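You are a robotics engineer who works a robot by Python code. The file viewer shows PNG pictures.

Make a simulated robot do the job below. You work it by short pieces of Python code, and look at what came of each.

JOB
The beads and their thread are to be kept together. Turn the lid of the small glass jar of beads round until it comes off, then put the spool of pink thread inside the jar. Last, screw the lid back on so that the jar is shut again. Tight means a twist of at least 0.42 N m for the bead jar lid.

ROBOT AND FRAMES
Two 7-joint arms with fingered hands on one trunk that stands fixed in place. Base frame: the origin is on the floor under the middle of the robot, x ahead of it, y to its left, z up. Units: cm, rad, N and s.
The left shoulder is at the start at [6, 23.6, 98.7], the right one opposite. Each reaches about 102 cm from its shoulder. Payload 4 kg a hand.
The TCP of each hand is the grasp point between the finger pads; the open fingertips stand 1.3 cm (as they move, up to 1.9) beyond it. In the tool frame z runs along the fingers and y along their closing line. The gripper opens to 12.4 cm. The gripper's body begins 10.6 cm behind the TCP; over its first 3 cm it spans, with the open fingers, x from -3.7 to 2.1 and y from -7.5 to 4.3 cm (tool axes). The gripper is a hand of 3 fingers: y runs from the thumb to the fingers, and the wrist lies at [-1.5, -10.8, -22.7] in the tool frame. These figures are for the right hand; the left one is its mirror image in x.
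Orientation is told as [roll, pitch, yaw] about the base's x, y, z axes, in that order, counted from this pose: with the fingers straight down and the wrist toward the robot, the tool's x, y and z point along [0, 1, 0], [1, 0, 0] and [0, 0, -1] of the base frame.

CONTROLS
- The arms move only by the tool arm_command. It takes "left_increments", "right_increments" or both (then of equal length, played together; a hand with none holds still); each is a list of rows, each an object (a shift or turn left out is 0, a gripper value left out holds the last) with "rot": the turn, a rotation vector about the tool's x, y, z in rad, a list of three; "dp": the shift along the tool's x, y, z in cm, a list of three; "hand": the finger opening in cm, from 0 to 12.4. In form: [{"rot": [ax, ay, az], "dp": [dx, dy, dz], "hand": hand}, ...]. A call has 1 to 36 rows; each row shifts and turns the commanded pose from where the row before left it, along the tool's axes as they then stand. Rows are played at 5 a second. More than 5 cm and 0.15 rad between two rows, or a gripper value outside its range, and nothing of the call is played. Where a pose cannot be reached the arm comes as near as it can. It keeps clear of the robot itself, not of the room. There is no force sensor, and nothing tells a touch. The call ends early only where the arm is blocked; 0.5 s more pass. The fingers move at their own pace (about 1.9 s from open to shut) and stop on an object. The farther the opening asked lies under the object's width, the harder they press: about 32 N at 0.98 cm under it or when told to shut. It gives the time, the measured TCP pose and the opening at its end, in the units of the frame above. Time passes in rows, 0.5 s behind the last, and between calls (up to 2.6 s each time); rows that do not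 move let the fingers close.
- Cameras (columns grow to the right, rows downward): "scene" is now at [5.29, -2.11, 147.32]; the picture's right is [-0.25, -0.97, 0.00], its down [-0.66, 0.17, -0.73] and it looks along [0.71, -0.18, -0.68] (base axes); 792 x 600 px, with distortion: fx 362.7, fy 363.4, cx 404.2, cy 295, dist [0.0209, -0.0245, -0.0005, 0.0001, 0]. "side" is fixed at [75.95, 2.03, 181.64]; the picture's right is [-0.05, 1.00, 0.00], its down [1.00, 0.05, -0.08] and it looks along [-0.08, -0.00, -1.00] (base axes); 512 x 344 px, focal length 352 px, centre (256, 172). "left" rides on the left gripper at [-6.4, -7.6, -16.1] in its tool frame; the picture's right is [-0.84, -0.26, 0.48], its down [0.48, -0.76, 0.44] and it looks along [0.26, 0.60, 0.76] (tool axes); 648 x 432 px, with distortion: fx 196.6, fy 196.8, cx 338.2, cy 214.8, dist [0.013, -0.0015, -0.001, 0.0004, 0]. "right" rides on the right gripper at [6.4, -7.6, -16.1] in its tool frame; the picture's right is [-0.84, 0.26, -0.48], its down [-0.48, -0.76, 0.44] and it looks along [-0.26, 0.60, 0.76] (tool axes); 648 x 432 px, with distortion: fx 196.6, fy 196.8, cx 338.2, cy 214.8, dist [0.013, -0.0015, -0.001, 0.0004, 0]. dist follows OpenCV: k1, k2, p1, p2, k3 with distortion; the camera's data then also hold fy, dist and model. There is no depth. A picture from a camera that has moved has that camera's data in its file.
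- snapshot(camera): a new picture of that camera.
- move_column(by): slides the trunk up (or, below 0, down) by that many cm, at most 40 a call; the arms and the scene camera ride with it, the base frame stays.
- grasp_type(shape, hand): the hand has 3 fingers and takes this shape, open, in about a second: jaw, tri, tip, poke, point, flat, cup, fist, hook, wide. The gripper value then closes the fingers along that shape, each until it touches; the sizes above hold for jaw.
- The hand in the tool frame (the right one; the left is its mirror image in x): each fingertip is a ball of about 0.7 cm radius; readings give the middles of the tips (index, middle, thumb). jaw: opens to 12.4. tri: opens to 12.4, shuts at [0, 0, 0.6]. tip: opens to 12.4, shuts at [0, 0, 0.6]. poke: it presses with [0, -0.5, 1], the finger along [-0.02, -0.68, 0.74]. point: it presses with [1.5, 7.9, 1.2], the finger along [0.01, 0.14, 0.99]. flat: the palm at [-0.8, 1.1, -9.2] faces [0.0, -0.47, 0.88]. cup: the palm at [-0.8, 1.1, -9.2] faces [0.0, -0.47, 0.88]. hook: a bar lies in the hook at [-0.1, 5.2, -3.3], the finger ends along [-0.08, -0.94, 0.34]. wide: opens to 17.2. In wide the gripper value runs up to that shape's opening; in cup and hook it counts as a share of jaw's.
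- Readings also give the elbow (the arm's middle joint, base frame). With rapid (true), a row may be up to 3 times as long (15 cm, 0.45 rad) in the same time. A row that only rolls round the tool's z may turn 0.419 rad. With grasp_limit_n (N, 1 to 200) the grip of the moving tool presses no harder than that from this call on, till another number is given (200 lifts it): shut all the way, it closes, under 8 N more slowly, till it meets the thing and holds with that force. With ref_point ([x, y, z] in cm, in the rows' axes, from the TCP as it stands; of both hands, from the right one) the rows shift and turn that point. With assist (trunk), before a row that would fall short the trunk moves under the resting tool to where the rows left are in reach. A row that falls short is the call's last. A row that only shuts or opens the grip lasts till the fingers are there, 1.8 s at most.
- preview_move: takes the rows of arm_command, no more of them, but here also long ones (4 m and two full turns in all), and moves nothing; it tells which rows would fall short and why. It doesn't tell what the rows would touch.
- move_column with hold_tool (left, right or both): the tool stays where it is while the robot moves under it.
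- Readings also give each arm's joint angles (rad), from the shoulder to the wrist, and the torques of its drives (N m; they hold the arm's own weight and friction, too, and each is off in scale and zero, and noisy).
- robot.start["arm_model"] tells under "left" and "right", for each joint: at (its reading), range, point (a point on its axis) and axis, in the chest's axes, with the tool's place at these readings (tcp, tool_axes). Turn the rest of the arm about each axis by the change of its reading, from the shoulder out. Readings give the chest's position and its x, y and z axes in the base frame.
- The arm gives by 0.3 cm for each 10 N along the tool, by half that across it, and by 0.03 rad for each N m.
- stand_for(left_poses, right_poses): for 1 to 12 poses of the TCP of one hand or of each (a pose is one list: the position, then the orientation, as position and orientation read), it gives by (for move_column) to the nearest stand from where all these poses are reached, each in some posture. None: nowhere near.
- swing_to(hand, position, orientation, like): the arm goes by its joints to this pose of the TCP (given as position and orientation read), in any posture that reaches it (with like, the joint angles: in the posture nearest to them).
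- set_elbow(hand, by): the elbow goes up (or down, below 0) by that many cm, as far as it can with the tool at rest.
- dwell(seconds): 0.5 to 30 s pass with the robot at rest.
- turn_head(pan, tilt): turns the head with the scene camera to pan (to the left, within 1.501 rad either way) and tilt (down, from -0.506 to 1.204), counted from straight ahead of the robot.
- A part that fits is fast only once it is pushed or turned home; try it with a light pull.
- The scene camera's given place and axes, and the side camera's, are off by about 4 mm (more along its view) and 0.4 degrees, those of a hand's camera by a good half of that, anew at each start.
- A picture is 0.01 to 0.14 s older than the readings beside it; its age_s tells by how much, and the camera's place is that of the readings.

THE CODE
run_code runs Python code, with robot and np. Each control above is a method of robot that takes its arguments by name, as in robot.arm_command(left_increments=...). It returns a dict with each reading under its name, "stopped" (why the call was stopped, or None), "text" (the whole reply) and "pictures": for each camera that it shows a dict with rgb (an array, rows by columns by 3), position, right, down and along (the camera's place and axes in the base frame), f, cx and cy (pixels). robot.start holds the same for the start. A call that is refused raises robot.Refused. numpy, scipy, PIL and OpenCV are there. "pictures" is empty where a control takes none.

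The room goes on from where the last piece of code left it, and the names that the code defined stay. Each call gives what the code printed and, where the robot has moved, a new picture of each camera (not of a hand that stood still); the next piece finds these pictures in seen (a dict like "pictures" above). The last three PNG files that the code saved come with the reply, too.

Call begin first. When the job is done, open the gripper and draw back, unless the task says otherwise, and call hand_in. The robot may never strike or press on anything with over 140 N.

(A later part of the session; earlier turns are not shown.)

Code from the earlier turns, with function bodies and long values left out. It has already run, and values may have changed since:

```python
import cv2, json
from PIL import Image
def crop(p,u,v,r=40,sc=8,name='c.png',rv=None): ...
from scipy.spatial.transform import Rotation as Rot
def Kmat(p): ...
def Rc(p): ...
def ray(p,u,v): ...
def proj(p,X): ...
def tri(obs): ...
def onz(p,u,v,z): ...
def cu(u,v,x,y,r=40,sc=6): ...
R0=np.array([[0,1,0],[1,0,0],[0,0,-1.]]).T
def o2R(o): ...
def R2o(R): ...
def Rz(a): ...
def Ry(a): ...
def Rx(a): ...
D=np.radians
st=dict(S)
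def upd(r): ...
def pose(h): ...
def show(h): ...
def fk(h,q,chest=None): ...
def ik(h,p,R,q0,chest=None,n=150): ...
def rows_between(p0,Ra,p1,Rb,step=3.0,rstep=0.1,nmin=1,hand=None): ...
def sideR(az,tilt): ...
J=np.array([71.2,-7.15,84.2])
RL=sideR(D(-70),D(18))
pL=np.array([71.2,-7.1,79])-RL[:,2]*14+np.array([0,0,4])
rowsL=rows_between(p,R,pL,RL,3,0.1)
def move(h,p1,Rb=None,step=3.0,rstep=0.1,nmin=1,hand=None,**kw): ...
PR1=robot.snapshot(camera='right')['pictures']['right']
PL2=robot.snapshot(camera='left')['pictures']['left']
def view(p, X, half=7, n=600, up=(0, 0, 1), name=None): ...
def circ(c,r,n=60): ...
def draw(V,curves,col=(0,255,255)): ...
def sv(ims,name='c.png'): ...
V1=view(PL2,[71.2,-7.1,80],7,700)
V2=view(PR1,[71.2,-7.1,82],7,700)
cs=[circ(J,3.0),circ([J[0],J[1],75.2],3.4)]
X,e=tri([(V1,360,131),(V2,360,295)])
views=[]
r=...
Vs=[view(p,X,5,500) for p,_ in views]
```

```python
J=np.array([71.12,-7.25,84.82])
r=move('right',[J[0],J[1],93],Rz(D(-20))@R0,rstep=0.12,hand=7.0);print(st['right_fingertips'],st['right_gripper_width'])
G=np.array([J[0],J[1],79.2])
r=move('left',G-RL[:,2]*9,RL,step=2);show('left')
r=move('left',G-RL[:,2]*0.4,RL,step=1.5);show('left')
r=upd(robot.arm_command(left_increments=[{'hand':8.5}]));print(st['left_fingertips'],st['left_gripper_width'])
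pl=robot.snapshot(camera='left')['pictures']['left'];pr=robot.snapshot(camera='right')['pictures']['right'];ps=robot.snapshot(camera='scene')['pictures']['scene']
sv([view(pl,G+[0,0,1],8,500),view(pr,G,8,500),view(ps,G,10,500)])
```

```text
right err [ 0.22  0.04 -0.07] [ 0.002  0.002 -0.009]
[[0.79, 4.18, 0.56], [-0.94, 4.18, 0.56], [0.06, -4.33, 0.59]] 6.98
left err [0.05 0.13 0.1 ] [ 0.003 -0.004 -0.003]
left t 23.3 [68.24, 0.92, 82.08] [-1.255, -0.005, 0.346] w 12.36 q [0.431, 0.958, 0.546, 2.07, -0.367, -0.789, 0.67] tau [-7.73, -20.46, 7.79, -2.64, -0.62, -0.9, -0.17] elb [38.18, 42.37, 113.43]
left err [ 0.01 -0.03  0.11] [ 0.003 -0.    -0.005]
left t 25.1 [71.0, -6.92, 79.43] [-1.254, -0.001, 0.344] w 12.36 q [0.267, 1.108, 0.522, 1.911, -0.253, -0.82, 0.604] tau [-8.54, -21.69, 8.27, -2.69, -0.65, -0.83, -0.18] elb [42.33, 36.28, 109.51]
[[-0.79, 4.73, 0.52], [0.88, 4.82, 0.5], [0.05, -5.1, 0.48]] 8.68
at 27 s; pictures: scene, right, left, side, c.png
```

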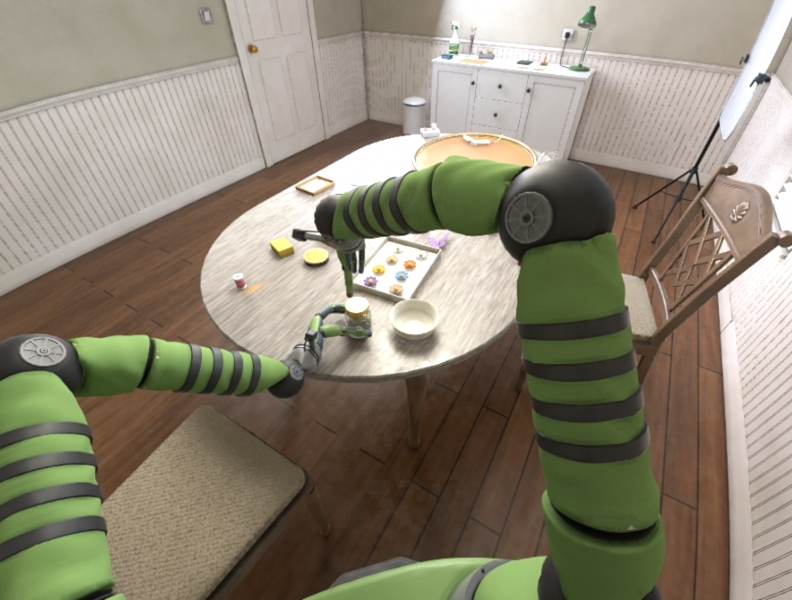

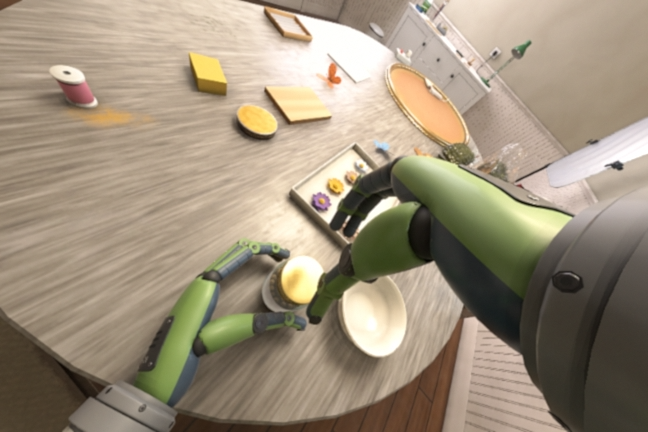

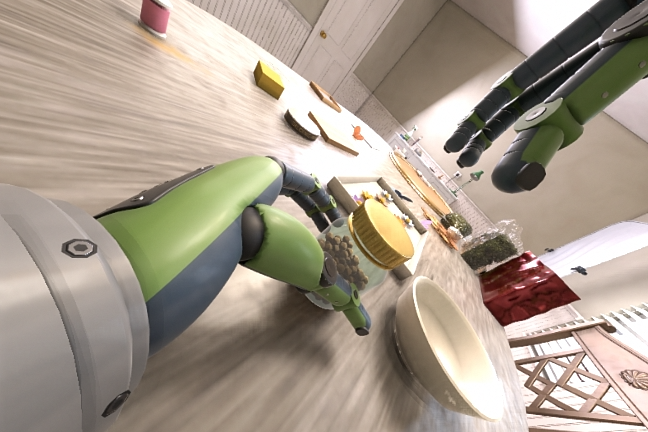

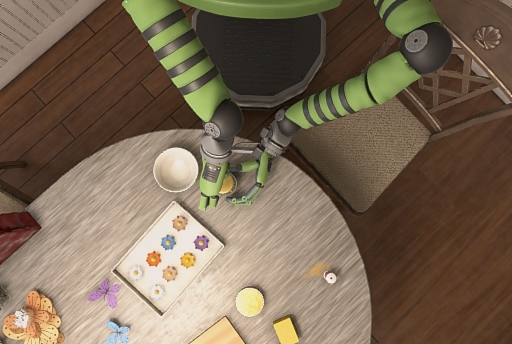

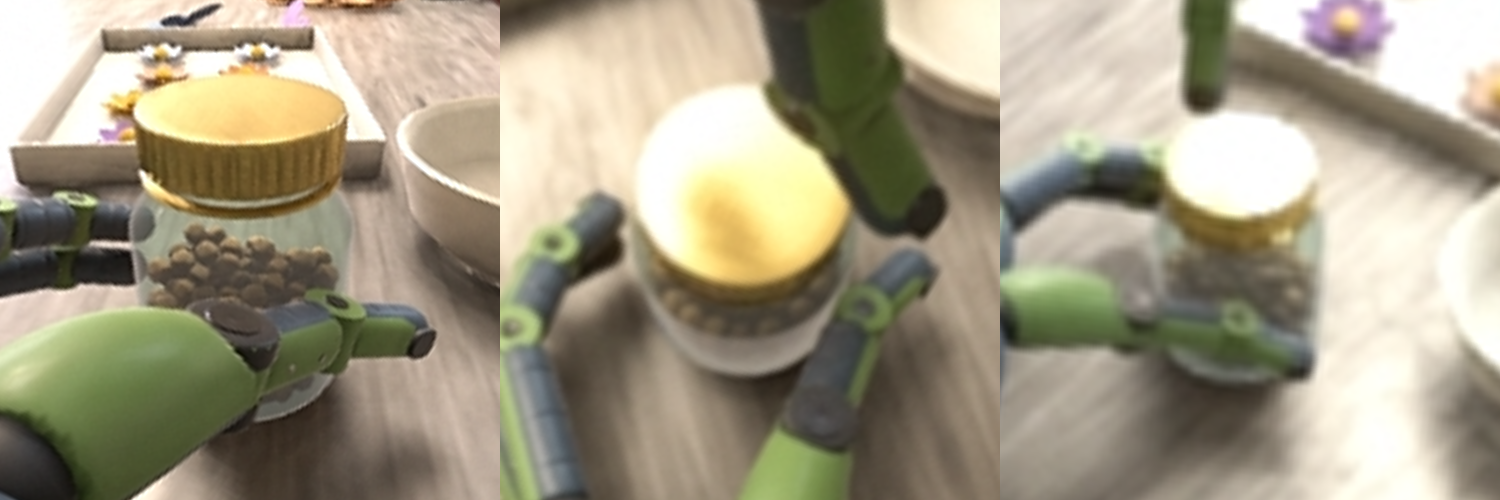

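```python
G=np.array([J[0],J[1],79.0])
r=move('left',G+RL[:,2]*0.3,RL,step=0.5);show('left')
r=upd(robot.arm_command(left_increments=[{'hand':7.5},{'hand':7.0},{'hand':6.5},{},{}],grasp_limit_n=10));print(st['left_fingertips'],st['left_gripper_width'])
r=upd(robot.arm_command(left_increments=[{'hand':4.0},{},{}],grasp_limit_n=10));print(st['left_fingertips'],st['left_gripper_width']);show('left')
r=upd(robot.arm_command(left_increments=[{'hand':0.0},{},{}],grasp_limit_n=200));print(st['left_fingertips'],st['left_gripper_width']);show('left')
r=move('right',[J[0],J[1],90],Rz(D(-80))@R0,rstep=0.12,hand=12.4)
def snap(c): return robot.snapshot(camera=c)['pictures'][c]
pl,pr,ps=snap('left'),snap('right'),snap('scene')
sv([draw(view(pl,G+[0,0,2],6,500),[circ(J,2.95)]),draw(view(pr,J,6,500),[circ(J,2.95)]),view(ps,G,10,500)])
```

```text
left err [ 0.03  0.08 -0.01] [-0.005  0.001  0.004]
left t 27.6 [71.25, -7.44, 78.9] [-1.261, 0.003, 0.353] w 8.39 q [0.258, 1.131, 0.522, 1.895, -0.246, -0.831, 0.604] tau [-8.37, -21.77, 8.0, -3.06, -0.67, -0.88, -0.19] elb [42.71, 35.5, 109.26]
[[-0.78, 4.48, 0.53], [0.88, 4.58, 0.42], [0.05, -4.23, 0.69]] 7.61
[[-0.78, 4.48, 0.53], [0.88, 4.58, 0.42], [0.05, -4.23, 0.69]] 7.61
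left t 30.0 [71.28, -7.44, 78.87] [-1.261, 0.001, 0.354] w 7.61 q [0.258, 1.131, 0.522, 1.895, -0.246, -0.833, 0.604] tau [-8.26, -21.76, 8.25, -2.04, -0.74, -0.56, -0.15] elb [42.56, 35.63, 109.03]
[[-0.78, 4.48, 0.53], [0.88, 4.58, 0.42], [0.07, -3.89, 0.79]] 8.41
left t 30.8 [71.25, -7.45, 78.87] [-1.259, 0.002, 0.355] w 8.41 q [0.257, 1.131, 0.52, 1.895, -0.244, -0.833, 0.602] tau [-8.14, -22.38, 7.92, -2.78, -0.57, -0.64, -0.16] elb [42.85, 35.39, 108.95]
right err [-0.3   0.22  0.01] [-0.002  0.003  0.002]
at 33 s; pictures: scene, right, left, side, c.png
```

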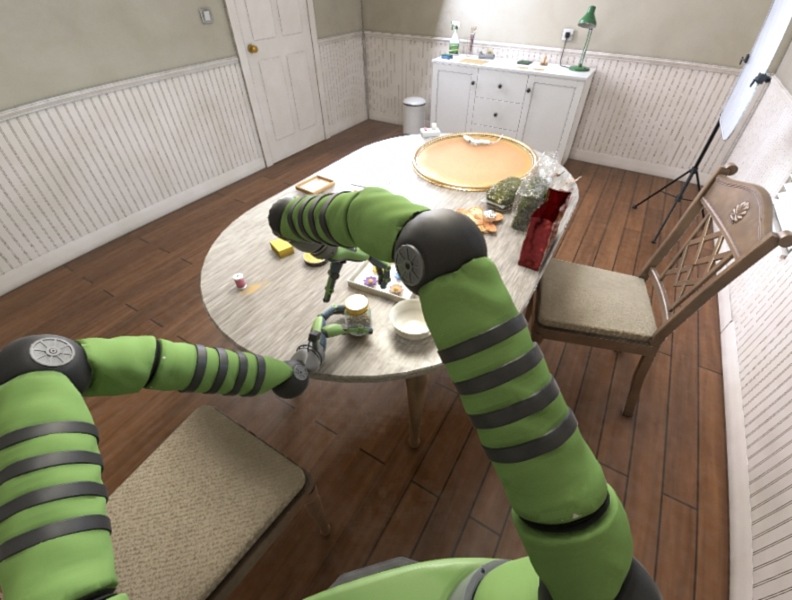

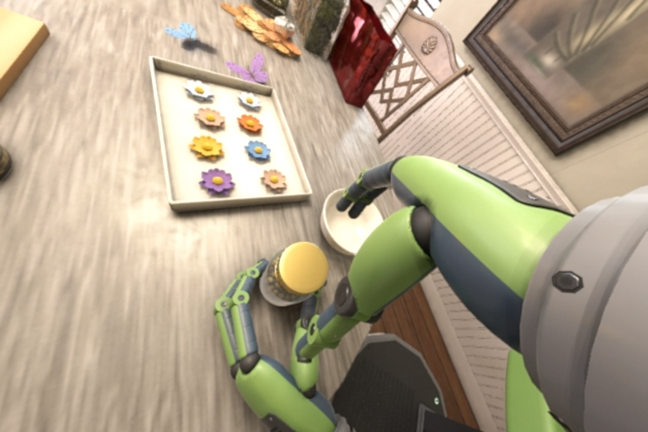

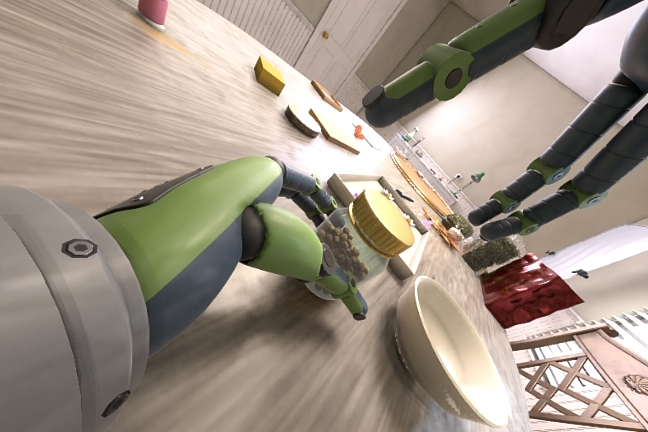

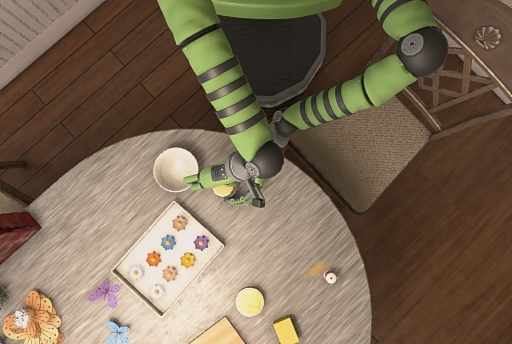

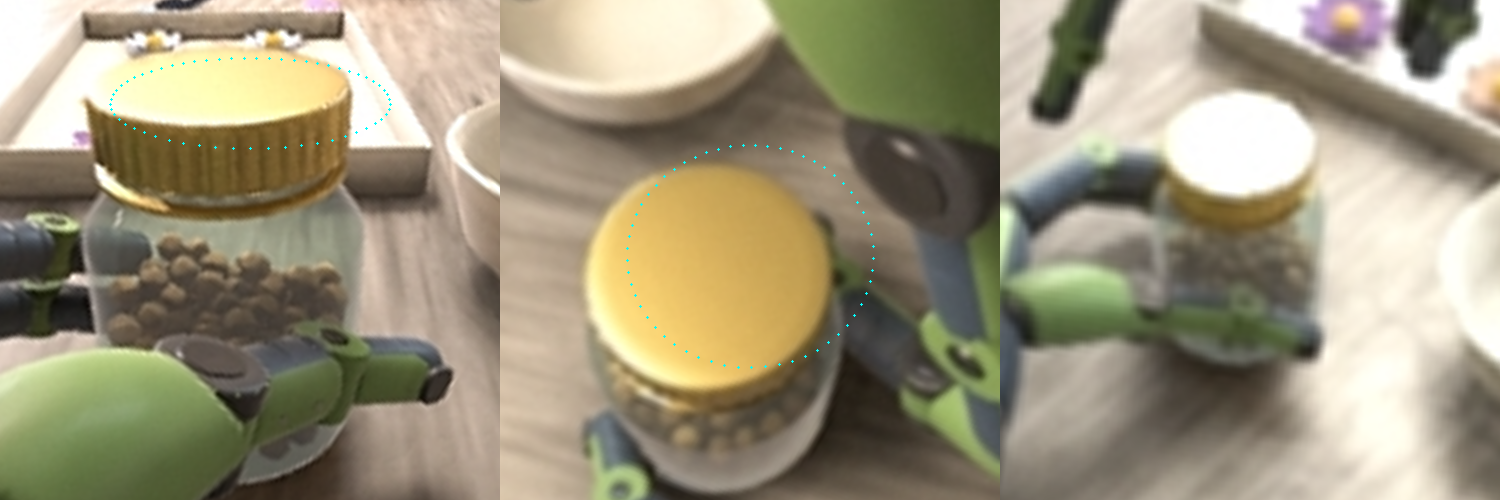

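```python
Va=view(pl,G+[0,0,2],6,500);Vb=view(pr,J,6,500)
X,e=tri([(Va,220,88),(Vb,210,270)]);print(X,e)
Va=view(pl,X-[0,0,4.5],6.5,800);Vb=view(pr,X-[0,0,3],6.5,800)
cs=[circ(X,2.95),circ(X-[0,0,1.7],2.95),circ([X[0],X[1],75.4],3.2)]
sv([draw(Va,cs),draw(Vb,cs)])
```

```text
[72.19668081 -7.28701675 84.71996484] [0.02, 0.02]
at 33 s; pictures: c.png
```

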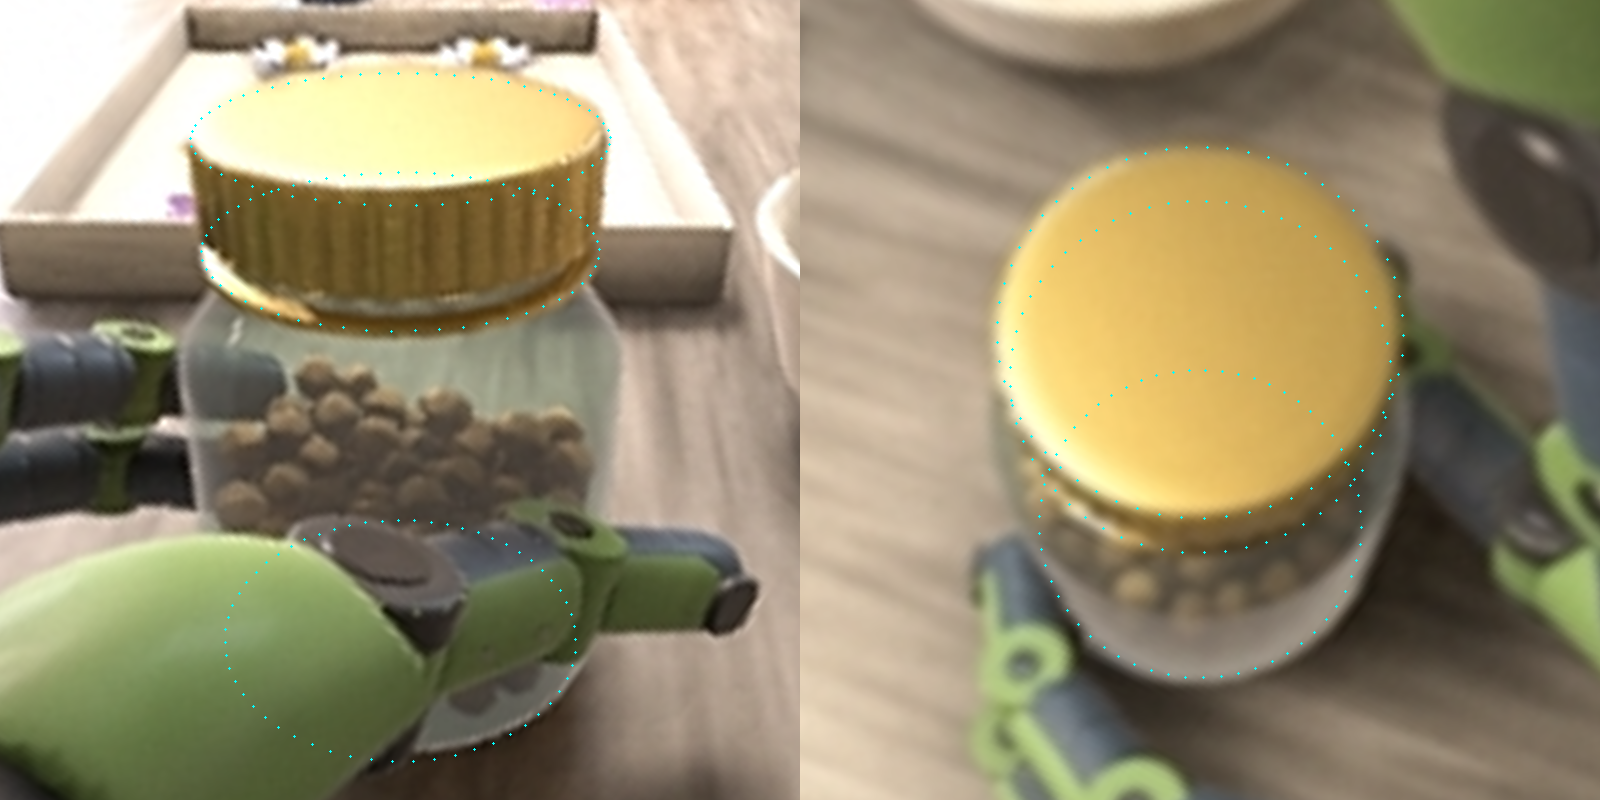

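```python
from scipy.ndimage import gaussian_filter, map_coordinates
from scipy.optimize import least_squares
def edgecol(V,x,y0,y1,sign,ch=None):
    im=V['rgb'].astype(float);g=im.mean(2) if ch is None else im[...,ch]
    g=gaussian_filter(g,(2,5));d=np.gradient(g[:,x])*sign
    return y0+np.argmax(d[y0:y1])
top=[(x,edgecol(Va,x,130,215,-1,1)) for x in range(215,590,15)]
bot=[(x,edgecol(Va,x,int(301-60*((x-400)/200)**2)-14,int(301-60*((x-400)/200)**2)+14,1,2)) for x in range(230,575,15)]
print(top,bot)
im=Va['rgb'].copy()
for x,y in top+bot: cv2.circle(im,(int(x),int(y)),2,(255,0,0),-1)
def tilted(c,t,r,dz,n=720):
    R=Rot.from_rotvec([t[0],t[1],0]).as_matrix();return circ([0,0,dz],r,n)@R.T+c
def dist2(V,C,pts):
    uv=proj(V,C);return np.array([np.min(np.linalg.norm(uv-p,axis=1)) for p in pts])
def res(x):
    c=X+[0,0,0];
    return np.r_[dist2(Va,tilted(c,x[:2],2.95,x[2],3000),top),dist2(Va,tilted(c,x[:2],2.95,x[3],3000),bot)]
s=least_squares(res,[0,0,0,-1.4],diff_step=None,x_scale=[.01,.01,.1,.1],loss='soft_l1',jac='3-point');print(s.x,np.abs(s.fun).mean(),Va['right'])
sv([im])
```

```text
[(215, np.int64(164)), (230, np.int64(169)), (245, np.int64(172)), (260, np.int64(175)), (275, np.int64(179)), (290, np.int64(181)), (305, np.int64(184)), (320, np.int64(185)), (335, np.int64(187)), (350, np.int64(188)), (365, np.int64(188)), (380, np.int64(188)), (395, np.int64(188)), (410, np.int64(188)), (425, np.int64(188)), (440, np.int64(186)), (455, np.int64(185)), (470, np.int64(183)), (485, np.int64(181)), (500, np.int64(178)), (515, np.int64(174)), (530, np.int64(171)), (545, np.int64(167)), (560, np.int64(163)), (575, np.int64(158))] [(230, np.int64(261)), (245, np.int64(277)), (260, np.int64(284)), (275, np.int64(284)), (290, np.int64(295)), (305, np.int64(292)), (320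, np.int64(291)), (335, np.int64(298)), (350, np.int64(300)), (365, np.int64(299)), (380, np.int64(302)), (395, np.int64(302)), (410, np.int64(299)), (425, np.int64(299)), (440, np.int64(296)), (455, np.int64(294)), (470, np.int64(293)), (485, np.int64(292)), (500, np.int64(285)), (515, np.int64(283)), (530, np.int64(276)), (545, np.int64(272)), (560, np.int64(258))]
[-0.02170813  0.02090567  0.20245769 -1.2618346 ] 1.4327417107357772 [-0.6066452 -0.7949727  0.       ]
at 33 s; pictures: c.png
```

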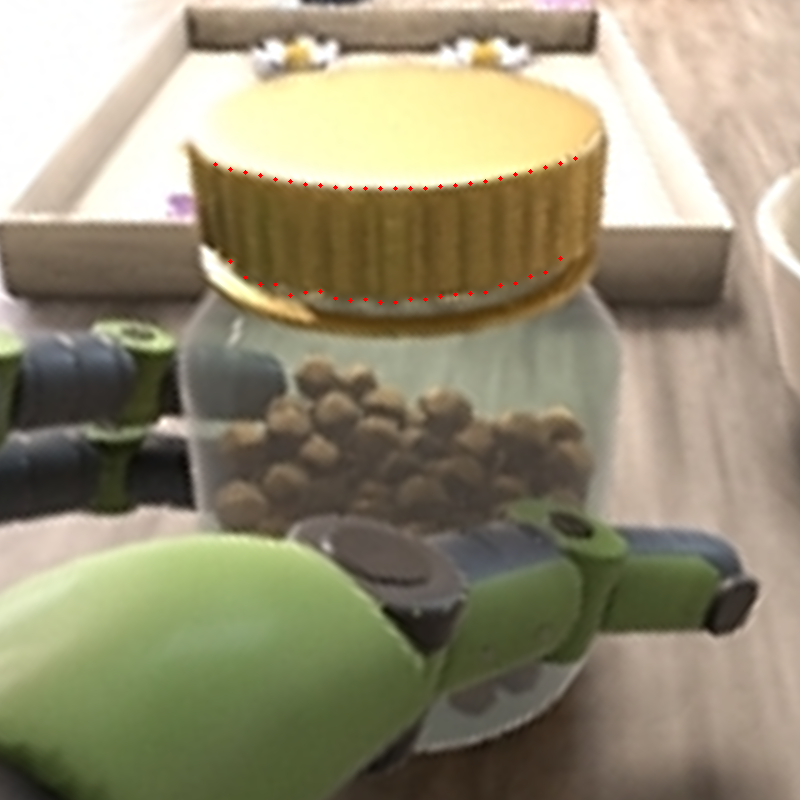

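```python
p,R=pose('left');dR=Rot.from_rotvec([0.02,-0.019,0]).as_matrix();B=np.array([72.0,-7.45,75.3])
r=move('left',B+dR@(p-B)-[0,0,0.05],dR@R,nmin=3);show('left')
r=upd(robot.grasp_type(shape='tri',hand='right'));print(st['right_fingertips'],st['right_gripper_width'])
r=upd(robot.arm_command(right_increments=[{'hand':6.0}]));print(st['right_fingertips'],st['right_gripper_width'])
pl=snap('left');pr=snap('right')
X2=B+dR@(X-B);print(X2)
Va=view(pl,X2-[0,0,1],9,800);Vb=view(pr,X2,6.5,800)
cs=[circ(X2,2.95),circ(X2-[0,0,1.3],2.95),circ([X2[0],X2[1],75.4],3.2)]
sv([draw(Va,cs),draw(Vb,cs)])
```

```text
left err [-0.05  0.11  0.  ] [-0.002  0.005  0.   ]
left t 33.9 [71.17, -7.38, 78.81] [-1.249, -0.016, 0.355] w 7.2 q [0.25, 1.129, 0.513, 1.897, -0.244, -0.841, 0.588] tau [-8.48, -20.94, 7.58, -2.0, -0.74, -0.52, -0.2] elb [42.64, 35.51, 109.14]
[[0.98, 6.86, 0.47], [-0.92, 6.92, 0.54], [0.03, -6.92, 0.22]] 12.35
[[0.92, 3.74, 0.53], [-0.78, 3.72, 0.49], [0.0, -3.87, 0.7]] 5.97
[72.01765771 -7.47546212 84.72337648]
at 37 s; pictures: scene, right, side, c.png
```

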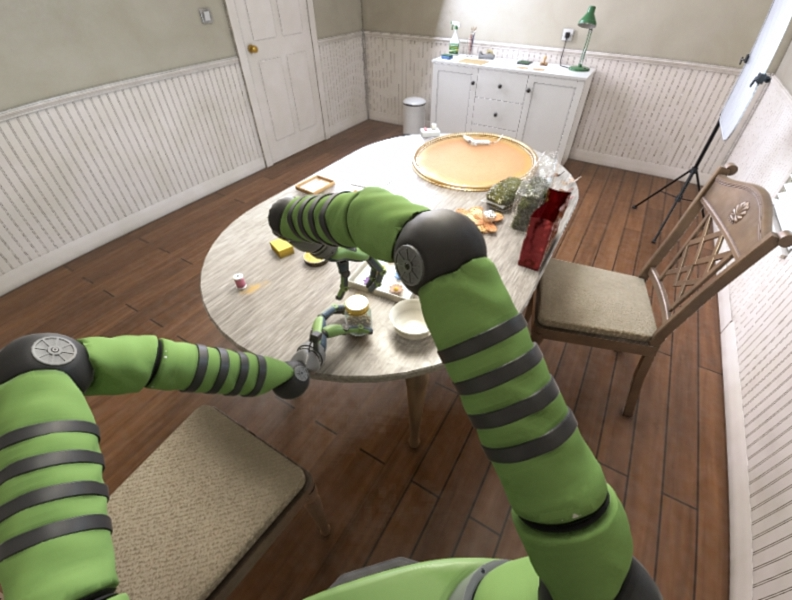

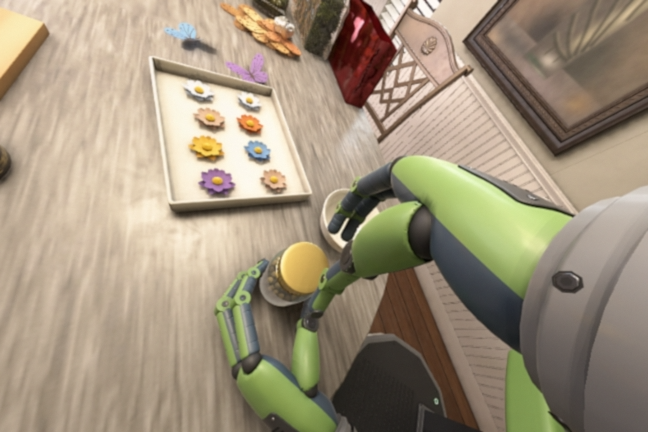

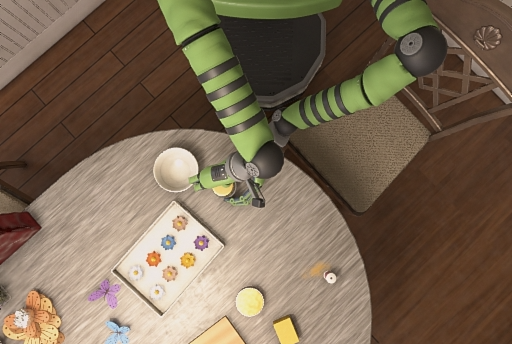

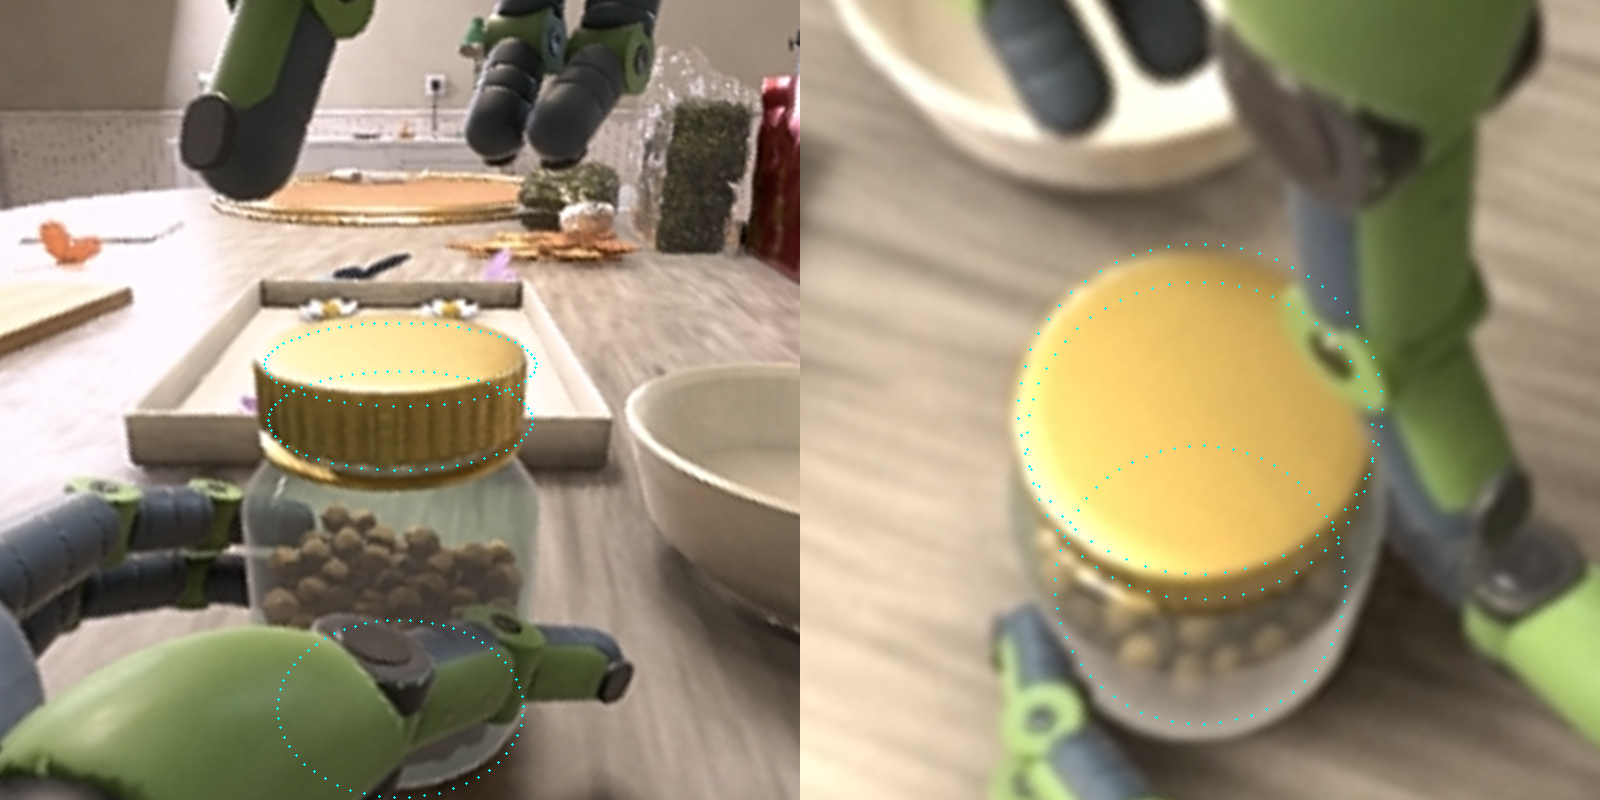

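```python
X,e=tri([(Va,390,357),(Vb,390,418)]);print(X,e)
J=np.array([X[0],X[1],84.82])
def settle(h,p1,Rb,tol=0.08,n=2):
    for _ in range(n):
        p,R=pose(h)
        if np.linalg.norm(p-p1)<tol and np.linalg.norm(Rot.from_matrix(R@Rb.T).as_rotvec())<0.006:break
        move(h,p1,Rb)
r=upd(robot.grasp_type(shape='jaw',hand='right'))
Ry0=Rz(D(-90))@R0
r=move('right',J+[0,0,3],Ry0,step=1.5,hand=8.5)
r=move('right',J+[0,0,-0.1],Ry0,step=1);settle('right',J+[0,0,-0.1],Ry0);show('right')
r=upd(robot.arm_command(right_increments=[{'hand':7.0}]));print(st['right_fingertips'],st['right_gripper_width'])
def look(c=None,half=6):
    global pl,pr,Va,Vb
    c=J if c is None else np.array(c)
    pl=snap('left');pr=snap('right')
    Va=view(pl,c-[0,0,1],half,700);Vb=view(pr,c,half,700);sv([Va,Vb])
look()
```

```text
[72.26197901 -7.32102677 84.67991681] [0.05, 0.05]
right err [ 0.3  -0.28 -0.08] [ 0.001 -0.001 -0.   ]
right err [0.03 0.02 0.13] [ 0.001 -0.001  0.002]
right err [-0.   -0.04 -0.05] [ 0.001 -0.001  0.002]
right t 40.7 [72.26, -7.36, 84.67] [0.001, 0.001, -1.569] w 8.57 q [-0.476, 1.073, -0.126, 1.063, -0.78, 1.52, 2.217] tau [-10.47, -27.96, 0.76, -7.4, -0.8, 0.23, 0.09] elb [39.02, -13.43, 118.67]
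[[0.78, 4.21, 0.48], [-0.89, 4.19, 0.46], [0.02, -4.32, 0.58]] 6.84
at 42 s; pictures: scene, right, side, c.png
```

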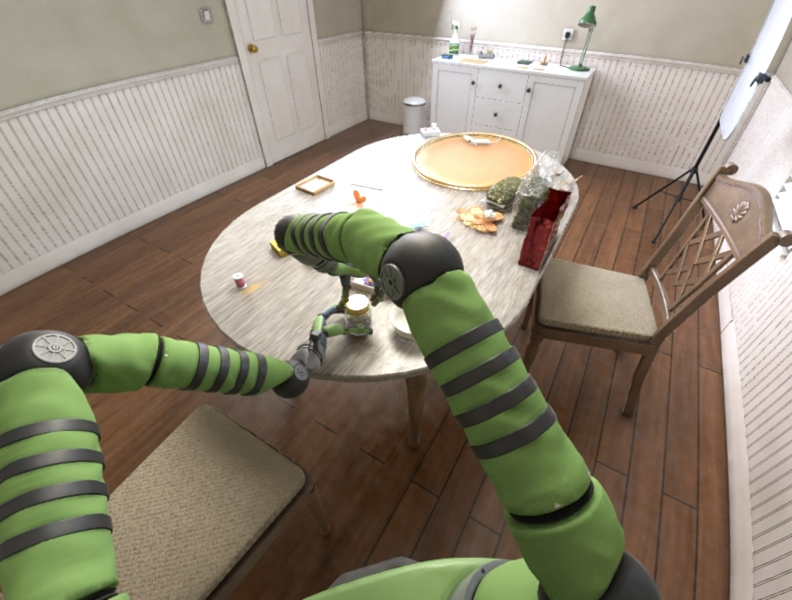

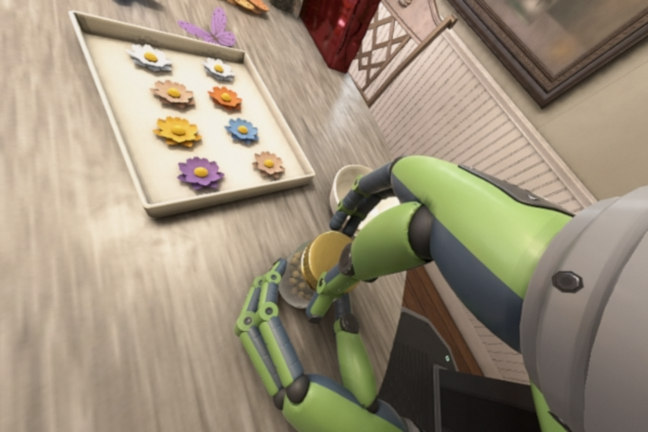

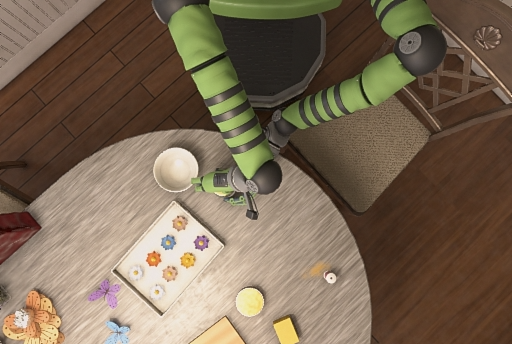

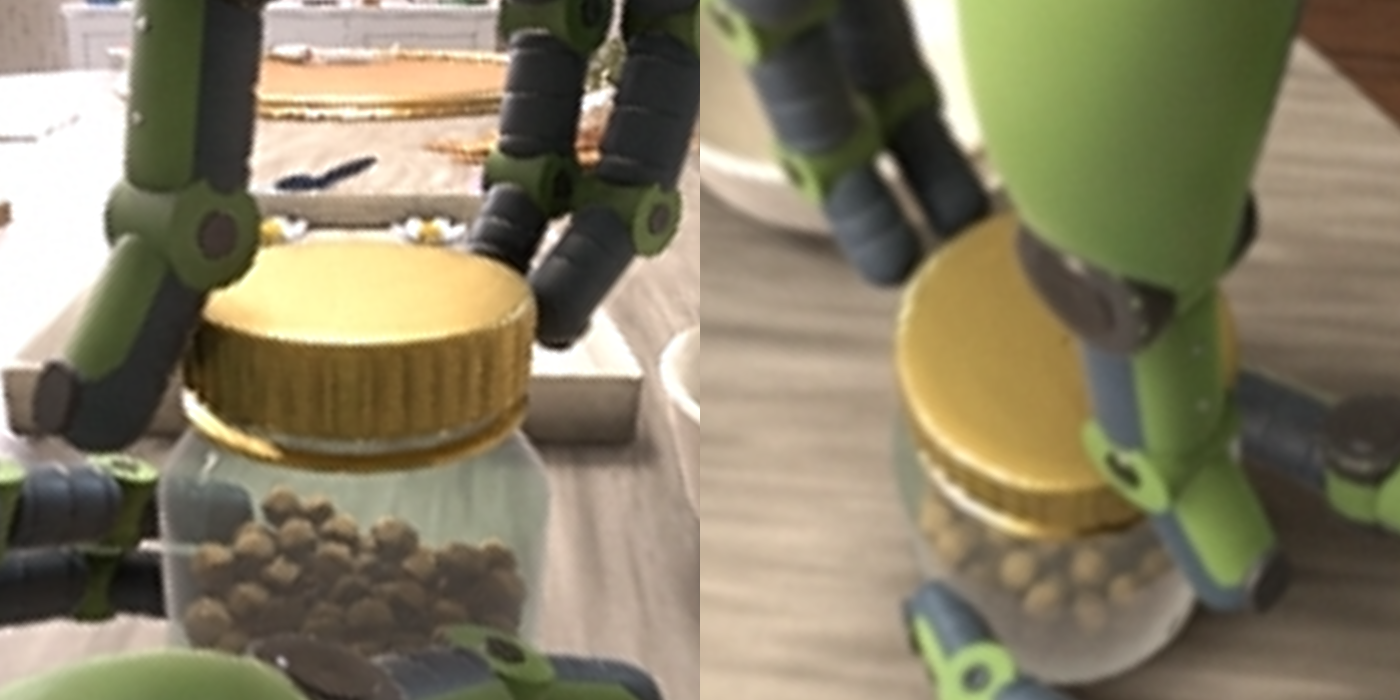

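```python
def tips(h): print(h,st[h+'_fingertips'],st[h+'_gripper_width'])
r=upd(robot.arm_command(right_increments=[{'hand':5.5},{},{}],grasp_limit_n=200));tips('right')
r=upd(robot.arm_command(right_increments=[{'hand':0.0},{},{}]));tips('right');show('right');show('left');tips('left')
look();A0=Va
r=upd(robot.arm_command(right_increments=[{'rot':[0,0,-0.05]}]*6));tips('right');show('right');show('left');tips('left')
look();sv([A0,Va,Vb])
```

```text
right [[0.73, 3.44, 0.45], [-0.92, 3.44, 0.49], [0.03, -4.0, 0.68]] 5.98
right [[0.77, 3.35, 0.39], [-0.92, 3.44, 0.49], [-0.03, -3.74, 0.74]] 5.82
right t 45.0 [72.4, -7.14, 84.79] [0.001, 0.001, -1.571] w 5.82 q [-0.478, 1.077, -0.126, 1.052, -0.778, 1.527, 2.215] tau [-8.51, -26.04, -0.62, -6.19, -1.09, 0.94, -0.12] elb [39.29, -13.37, 118.52]
left t 45.0 [71.06, -7.54, 78.8] [-1.248, -0.018, 0.355] w 7.25 q [0.234, 1.119, 0.499, 1.901, -0.241, -0.848, 0.602] tau [-6.61, -21.48, 6.25, -2.01, -0.22, -0.51, -0.26] elb [42.66, 34.6, 109.5]
left [[-0.83, 4.46, 0.53], [0.88, 4.49, 0.62], [-0.01, -3.92, 0.77]] 7.25
right [[0.68, 3.32, 0.46], [-1.05, 3.38, 0.48], [0.28, -3.64, 0.85]] 5.59
right t 46.7 [72.24, -7.12, 84.95] [-0.002, 0.001, -1.297] w 5.59 q [-0.489, 0.993, -0.115, 1.216, -0.885, 1.349, 2.075] tau [-7.78, -23.72, 0.02, -5.02, -1.43, 0.06, -0.65] elb [37.42, -14.62, 121.4]
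left t 46.7 [71.3, -7.5, 78.82] [-1.247, -0.026, 0.373] w 7.24 q [0.225, 1.121, 0.494, 1.904, -0.218, -0.871, 0.592] tau [-6.51, -21.03, 5.59, -1.62, -0.39, -0.22, -0.3] elb [42.77, 34.64, 109.66]
left [[-0.83, 4.46, 0.53], [0.88, 4.49, 0.62], [-0.05, -3.99, 0.8]] 7.24
at 47 s; pictures: scene, right, side
```

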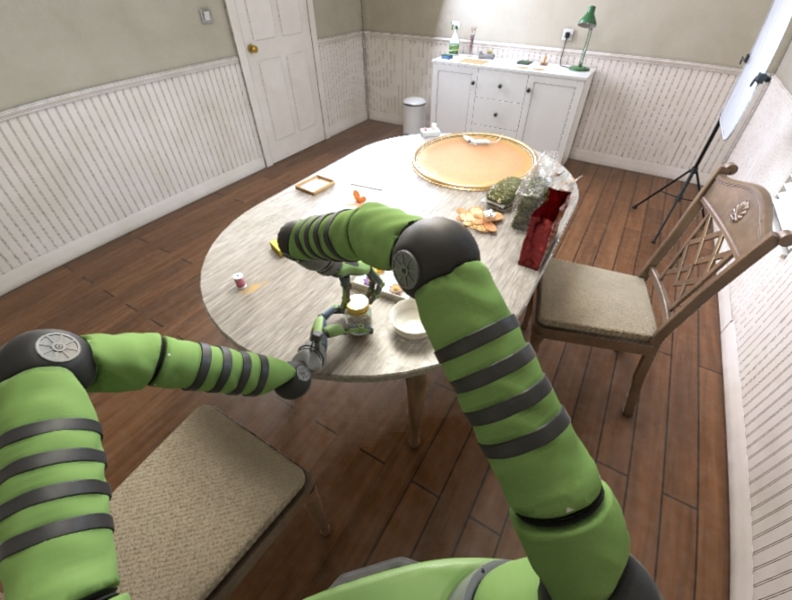

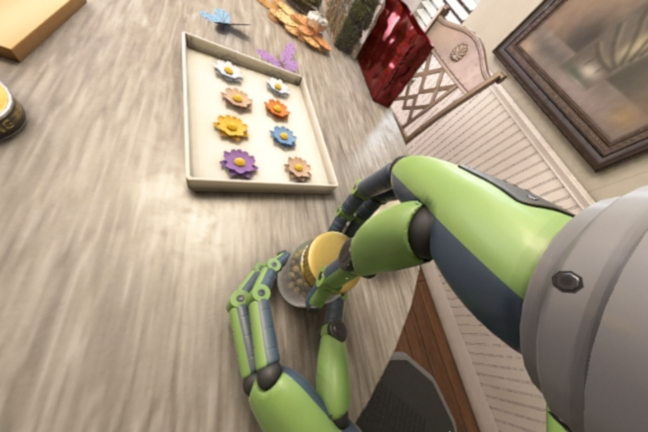

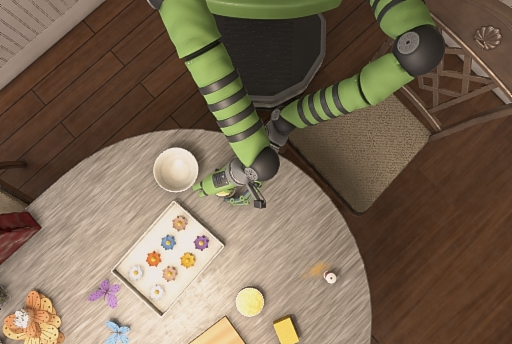

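View /workdir/runs/start0/c.png

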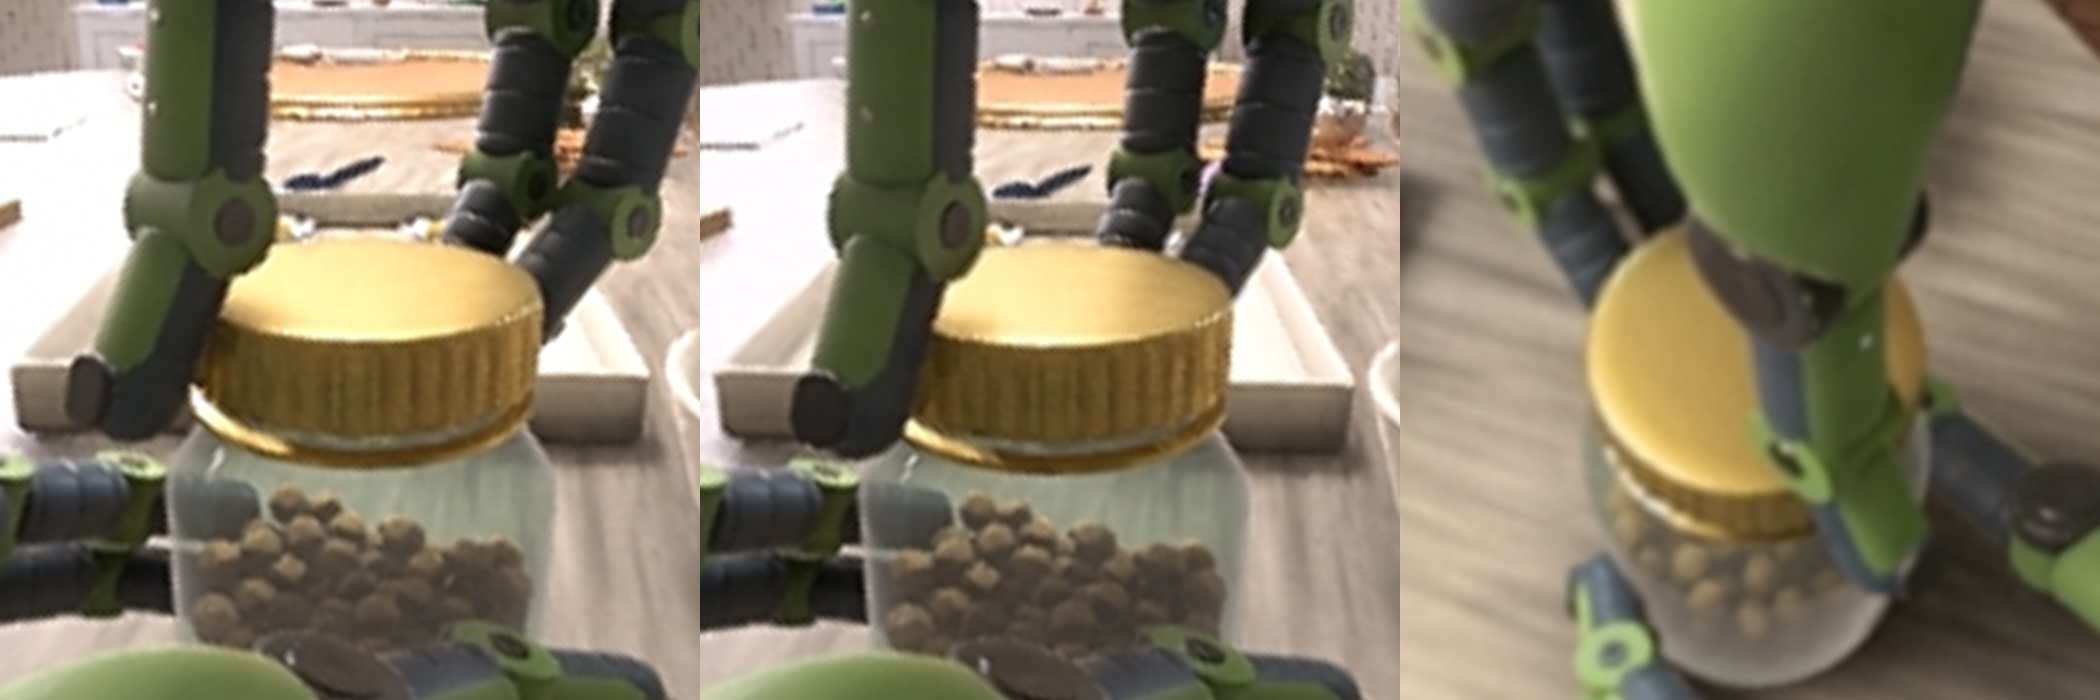

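```python
cnt=[0]
def sv(ims,name=None):
    cnt[0]+=1
    Image.fromarray(np.hstack([i['rgb'] if isinstance(i,dict) else i for i in ims])).save(name or 'v%d.png'%cnt[0])
def look(c=None,half=6,n=600):
    global pl,pr,Va,Vb
    c=J if c is None else np.array(c)
    pl=snap('left');pr=snap('right')
    Va=view(pl,c-[0,0,1],half,n);Vb=view(pr,c,half,n)
ycmd=-1.571+0.3
def turn(da,dz=0,n=None):
    global ycmd
    n=n or int(np.ceil(abs(da)/0.08))
    r=upd(robot.arm_command(right_increments=[{'rot':[0,0,-da/n],'dp':[0,0,-dz/n]}]*n));ycmd+=da
    print('cmd %.3f lag %.3f'%(ycmd,ycmd-st['right_orientation'][2]),st['right_position'],st['right_orientation'][:2],'tau',st['right_joint torques'][4:],'tips',[t[0] for t in st['right_fingertips']],st['right_gripper_width'],'| L',st['left_position'],st['left_orientation'],st['left_joint torques'][4:])
ims=[]
for i in range(3):
    turn(0.1,n=2);look();ims.append(Va)
sv(ims)
```

```text
cmd -1.171 lag 0.027 [72.23, -7.09, 84.98] [0.002, 0.005] tau [-1.15, 0.17, -0.79] tips [0.68, -1.05, 0.14] 5.58 | L [71.3, -7.5, 78.83] [-1.247, -0.027, 0.377] [-0.39, -0.08, -0.28]
cmd -1.071 lag 0.020 [72.12, -7.02, 84.99] [-0.001, 0.003] tau [-0.9, 1.0, -0.36] tips [0.83, -0.85, -0.71] 5.41 | L [71.18, -7.5, 78.78] [-1.248, -0.024, 0.366] [-0.01, -0.32, -0.29]
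cmd -0.971 lag 0.007 [72.32, -7.12, 84.97] [0.001, 0.003] tau [-0.88, -0.09, -0.03] tips [0.9, -0.85, -0.33] 5.45 | L [71.18, -7.5, 78.77] [-1.243, -0.022, 0.358] [-0.35, -0.63, -0.27]
at 50 s; pictures: scene, right, side, v1.png
```

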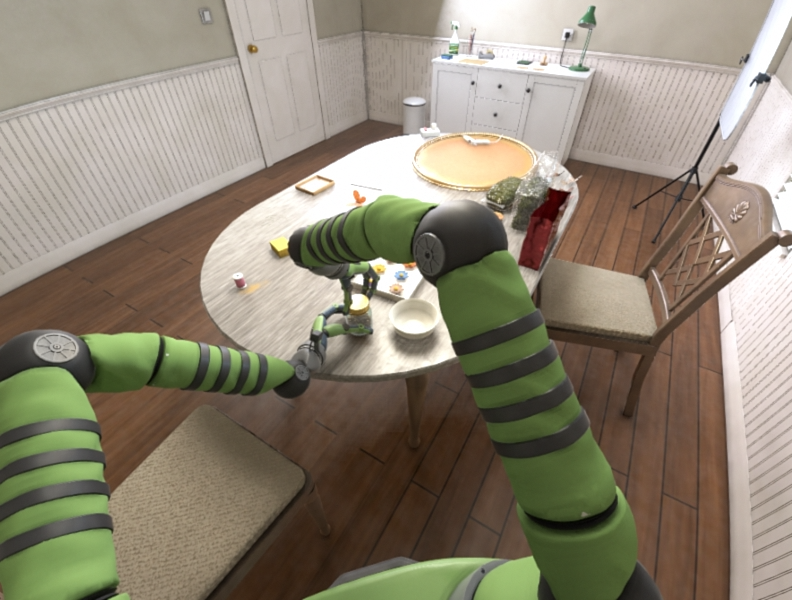

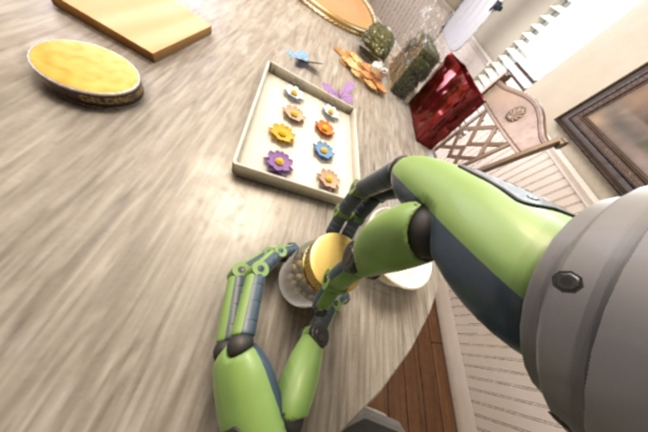

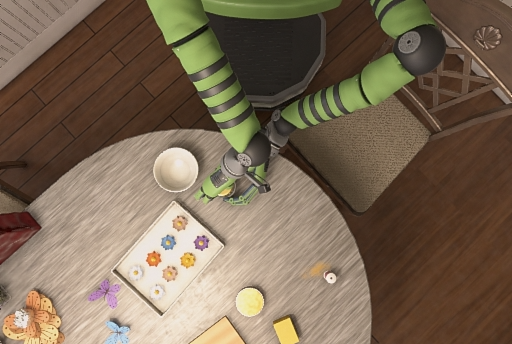

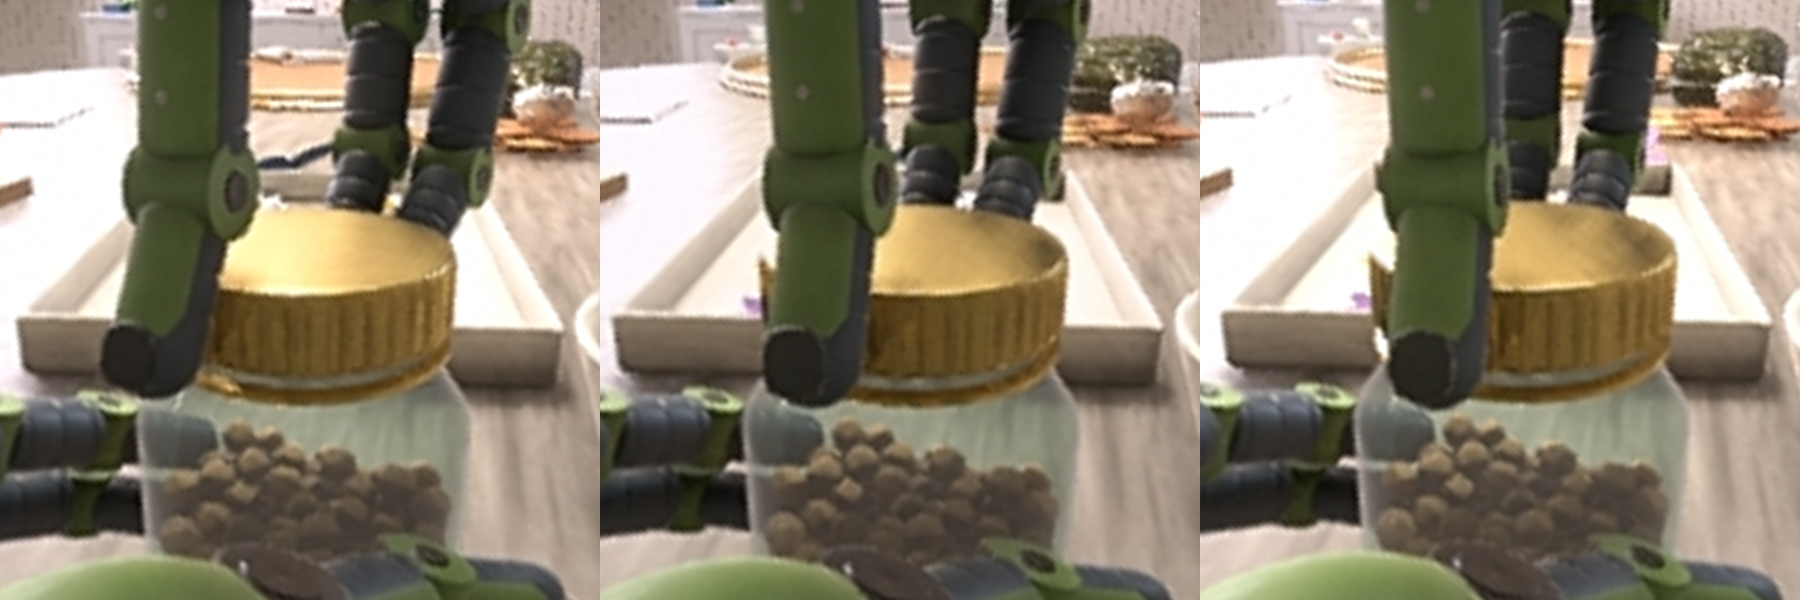

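```python
ims=[]
for i in range(4):
    turn(0.6,dz=0.05);look(n=450);ims.append(Va)
sv(ims);show('right');tips('right')
```

```text
cmd -0.371 lag 0.009 [72.11, -7.14, 85.06] [0.003, 0.004] tau [-1.22, -0.14, -0.05] tips [0.78, -0.88, 0.06] 5.73 | L [71.18, -7.45, 78.67] [-1.246, -0.021, 0.358] [-0.62, -0.29, -0.23]
cmd 0.229 lag 0.003 [71.99, -7.28, 85.05] [0.001, 0.009] tau [-0.95, -0.64, -0.16] tips [0.78, -0.89, 0.15] 5.41 | L [71.21, -7.44, 78.67] [-1.247, -0.024, 0.358] [-0.65, -0.09, -0.2]
cmd 0.829 lag 0.002 [72.04, -7.27, 85.02] [0.001, 0.01] tau [-0.71, -2.1, -0.26] tips [0.78, -0.89, 0.15] 5.4 | L [71.14, -7.33, 78.84] [-1.246, -0.023, 0.359] [-0.9, 0.27, -0.27]
cmd 1.429 lag 0.003 [72.07, -7.33, 85.23] [-0.001, 0.01] tau [-0.38, -1.64, -0.44] tips [0.78, -0.92, -0.16] 5.44 | L [71.24, -7.39, 78.78] [-1.246, -0.023, 0.361] [-1.07, 0.51, -0.27]
right t 58.6 [72.07, -7.33, 85.23] [-0.001, 0.01, 1.426] w 5.44 q [0.389, 1.103, 1.031, 1.271, -0.738, 1.026, -0.88] tau [-9.96, -22.39, 7.43, -3.88, -0.38, -1.64, -0.44] elb [40.99, -39.26, 110.21]
right [[0.78, 3.25, 0.43], [-0.92, 3.46, 0.51], [-0.16, -3.52, 0.71]] 5.44
at 59 s; pictures: scene, right, side, v2.png
```

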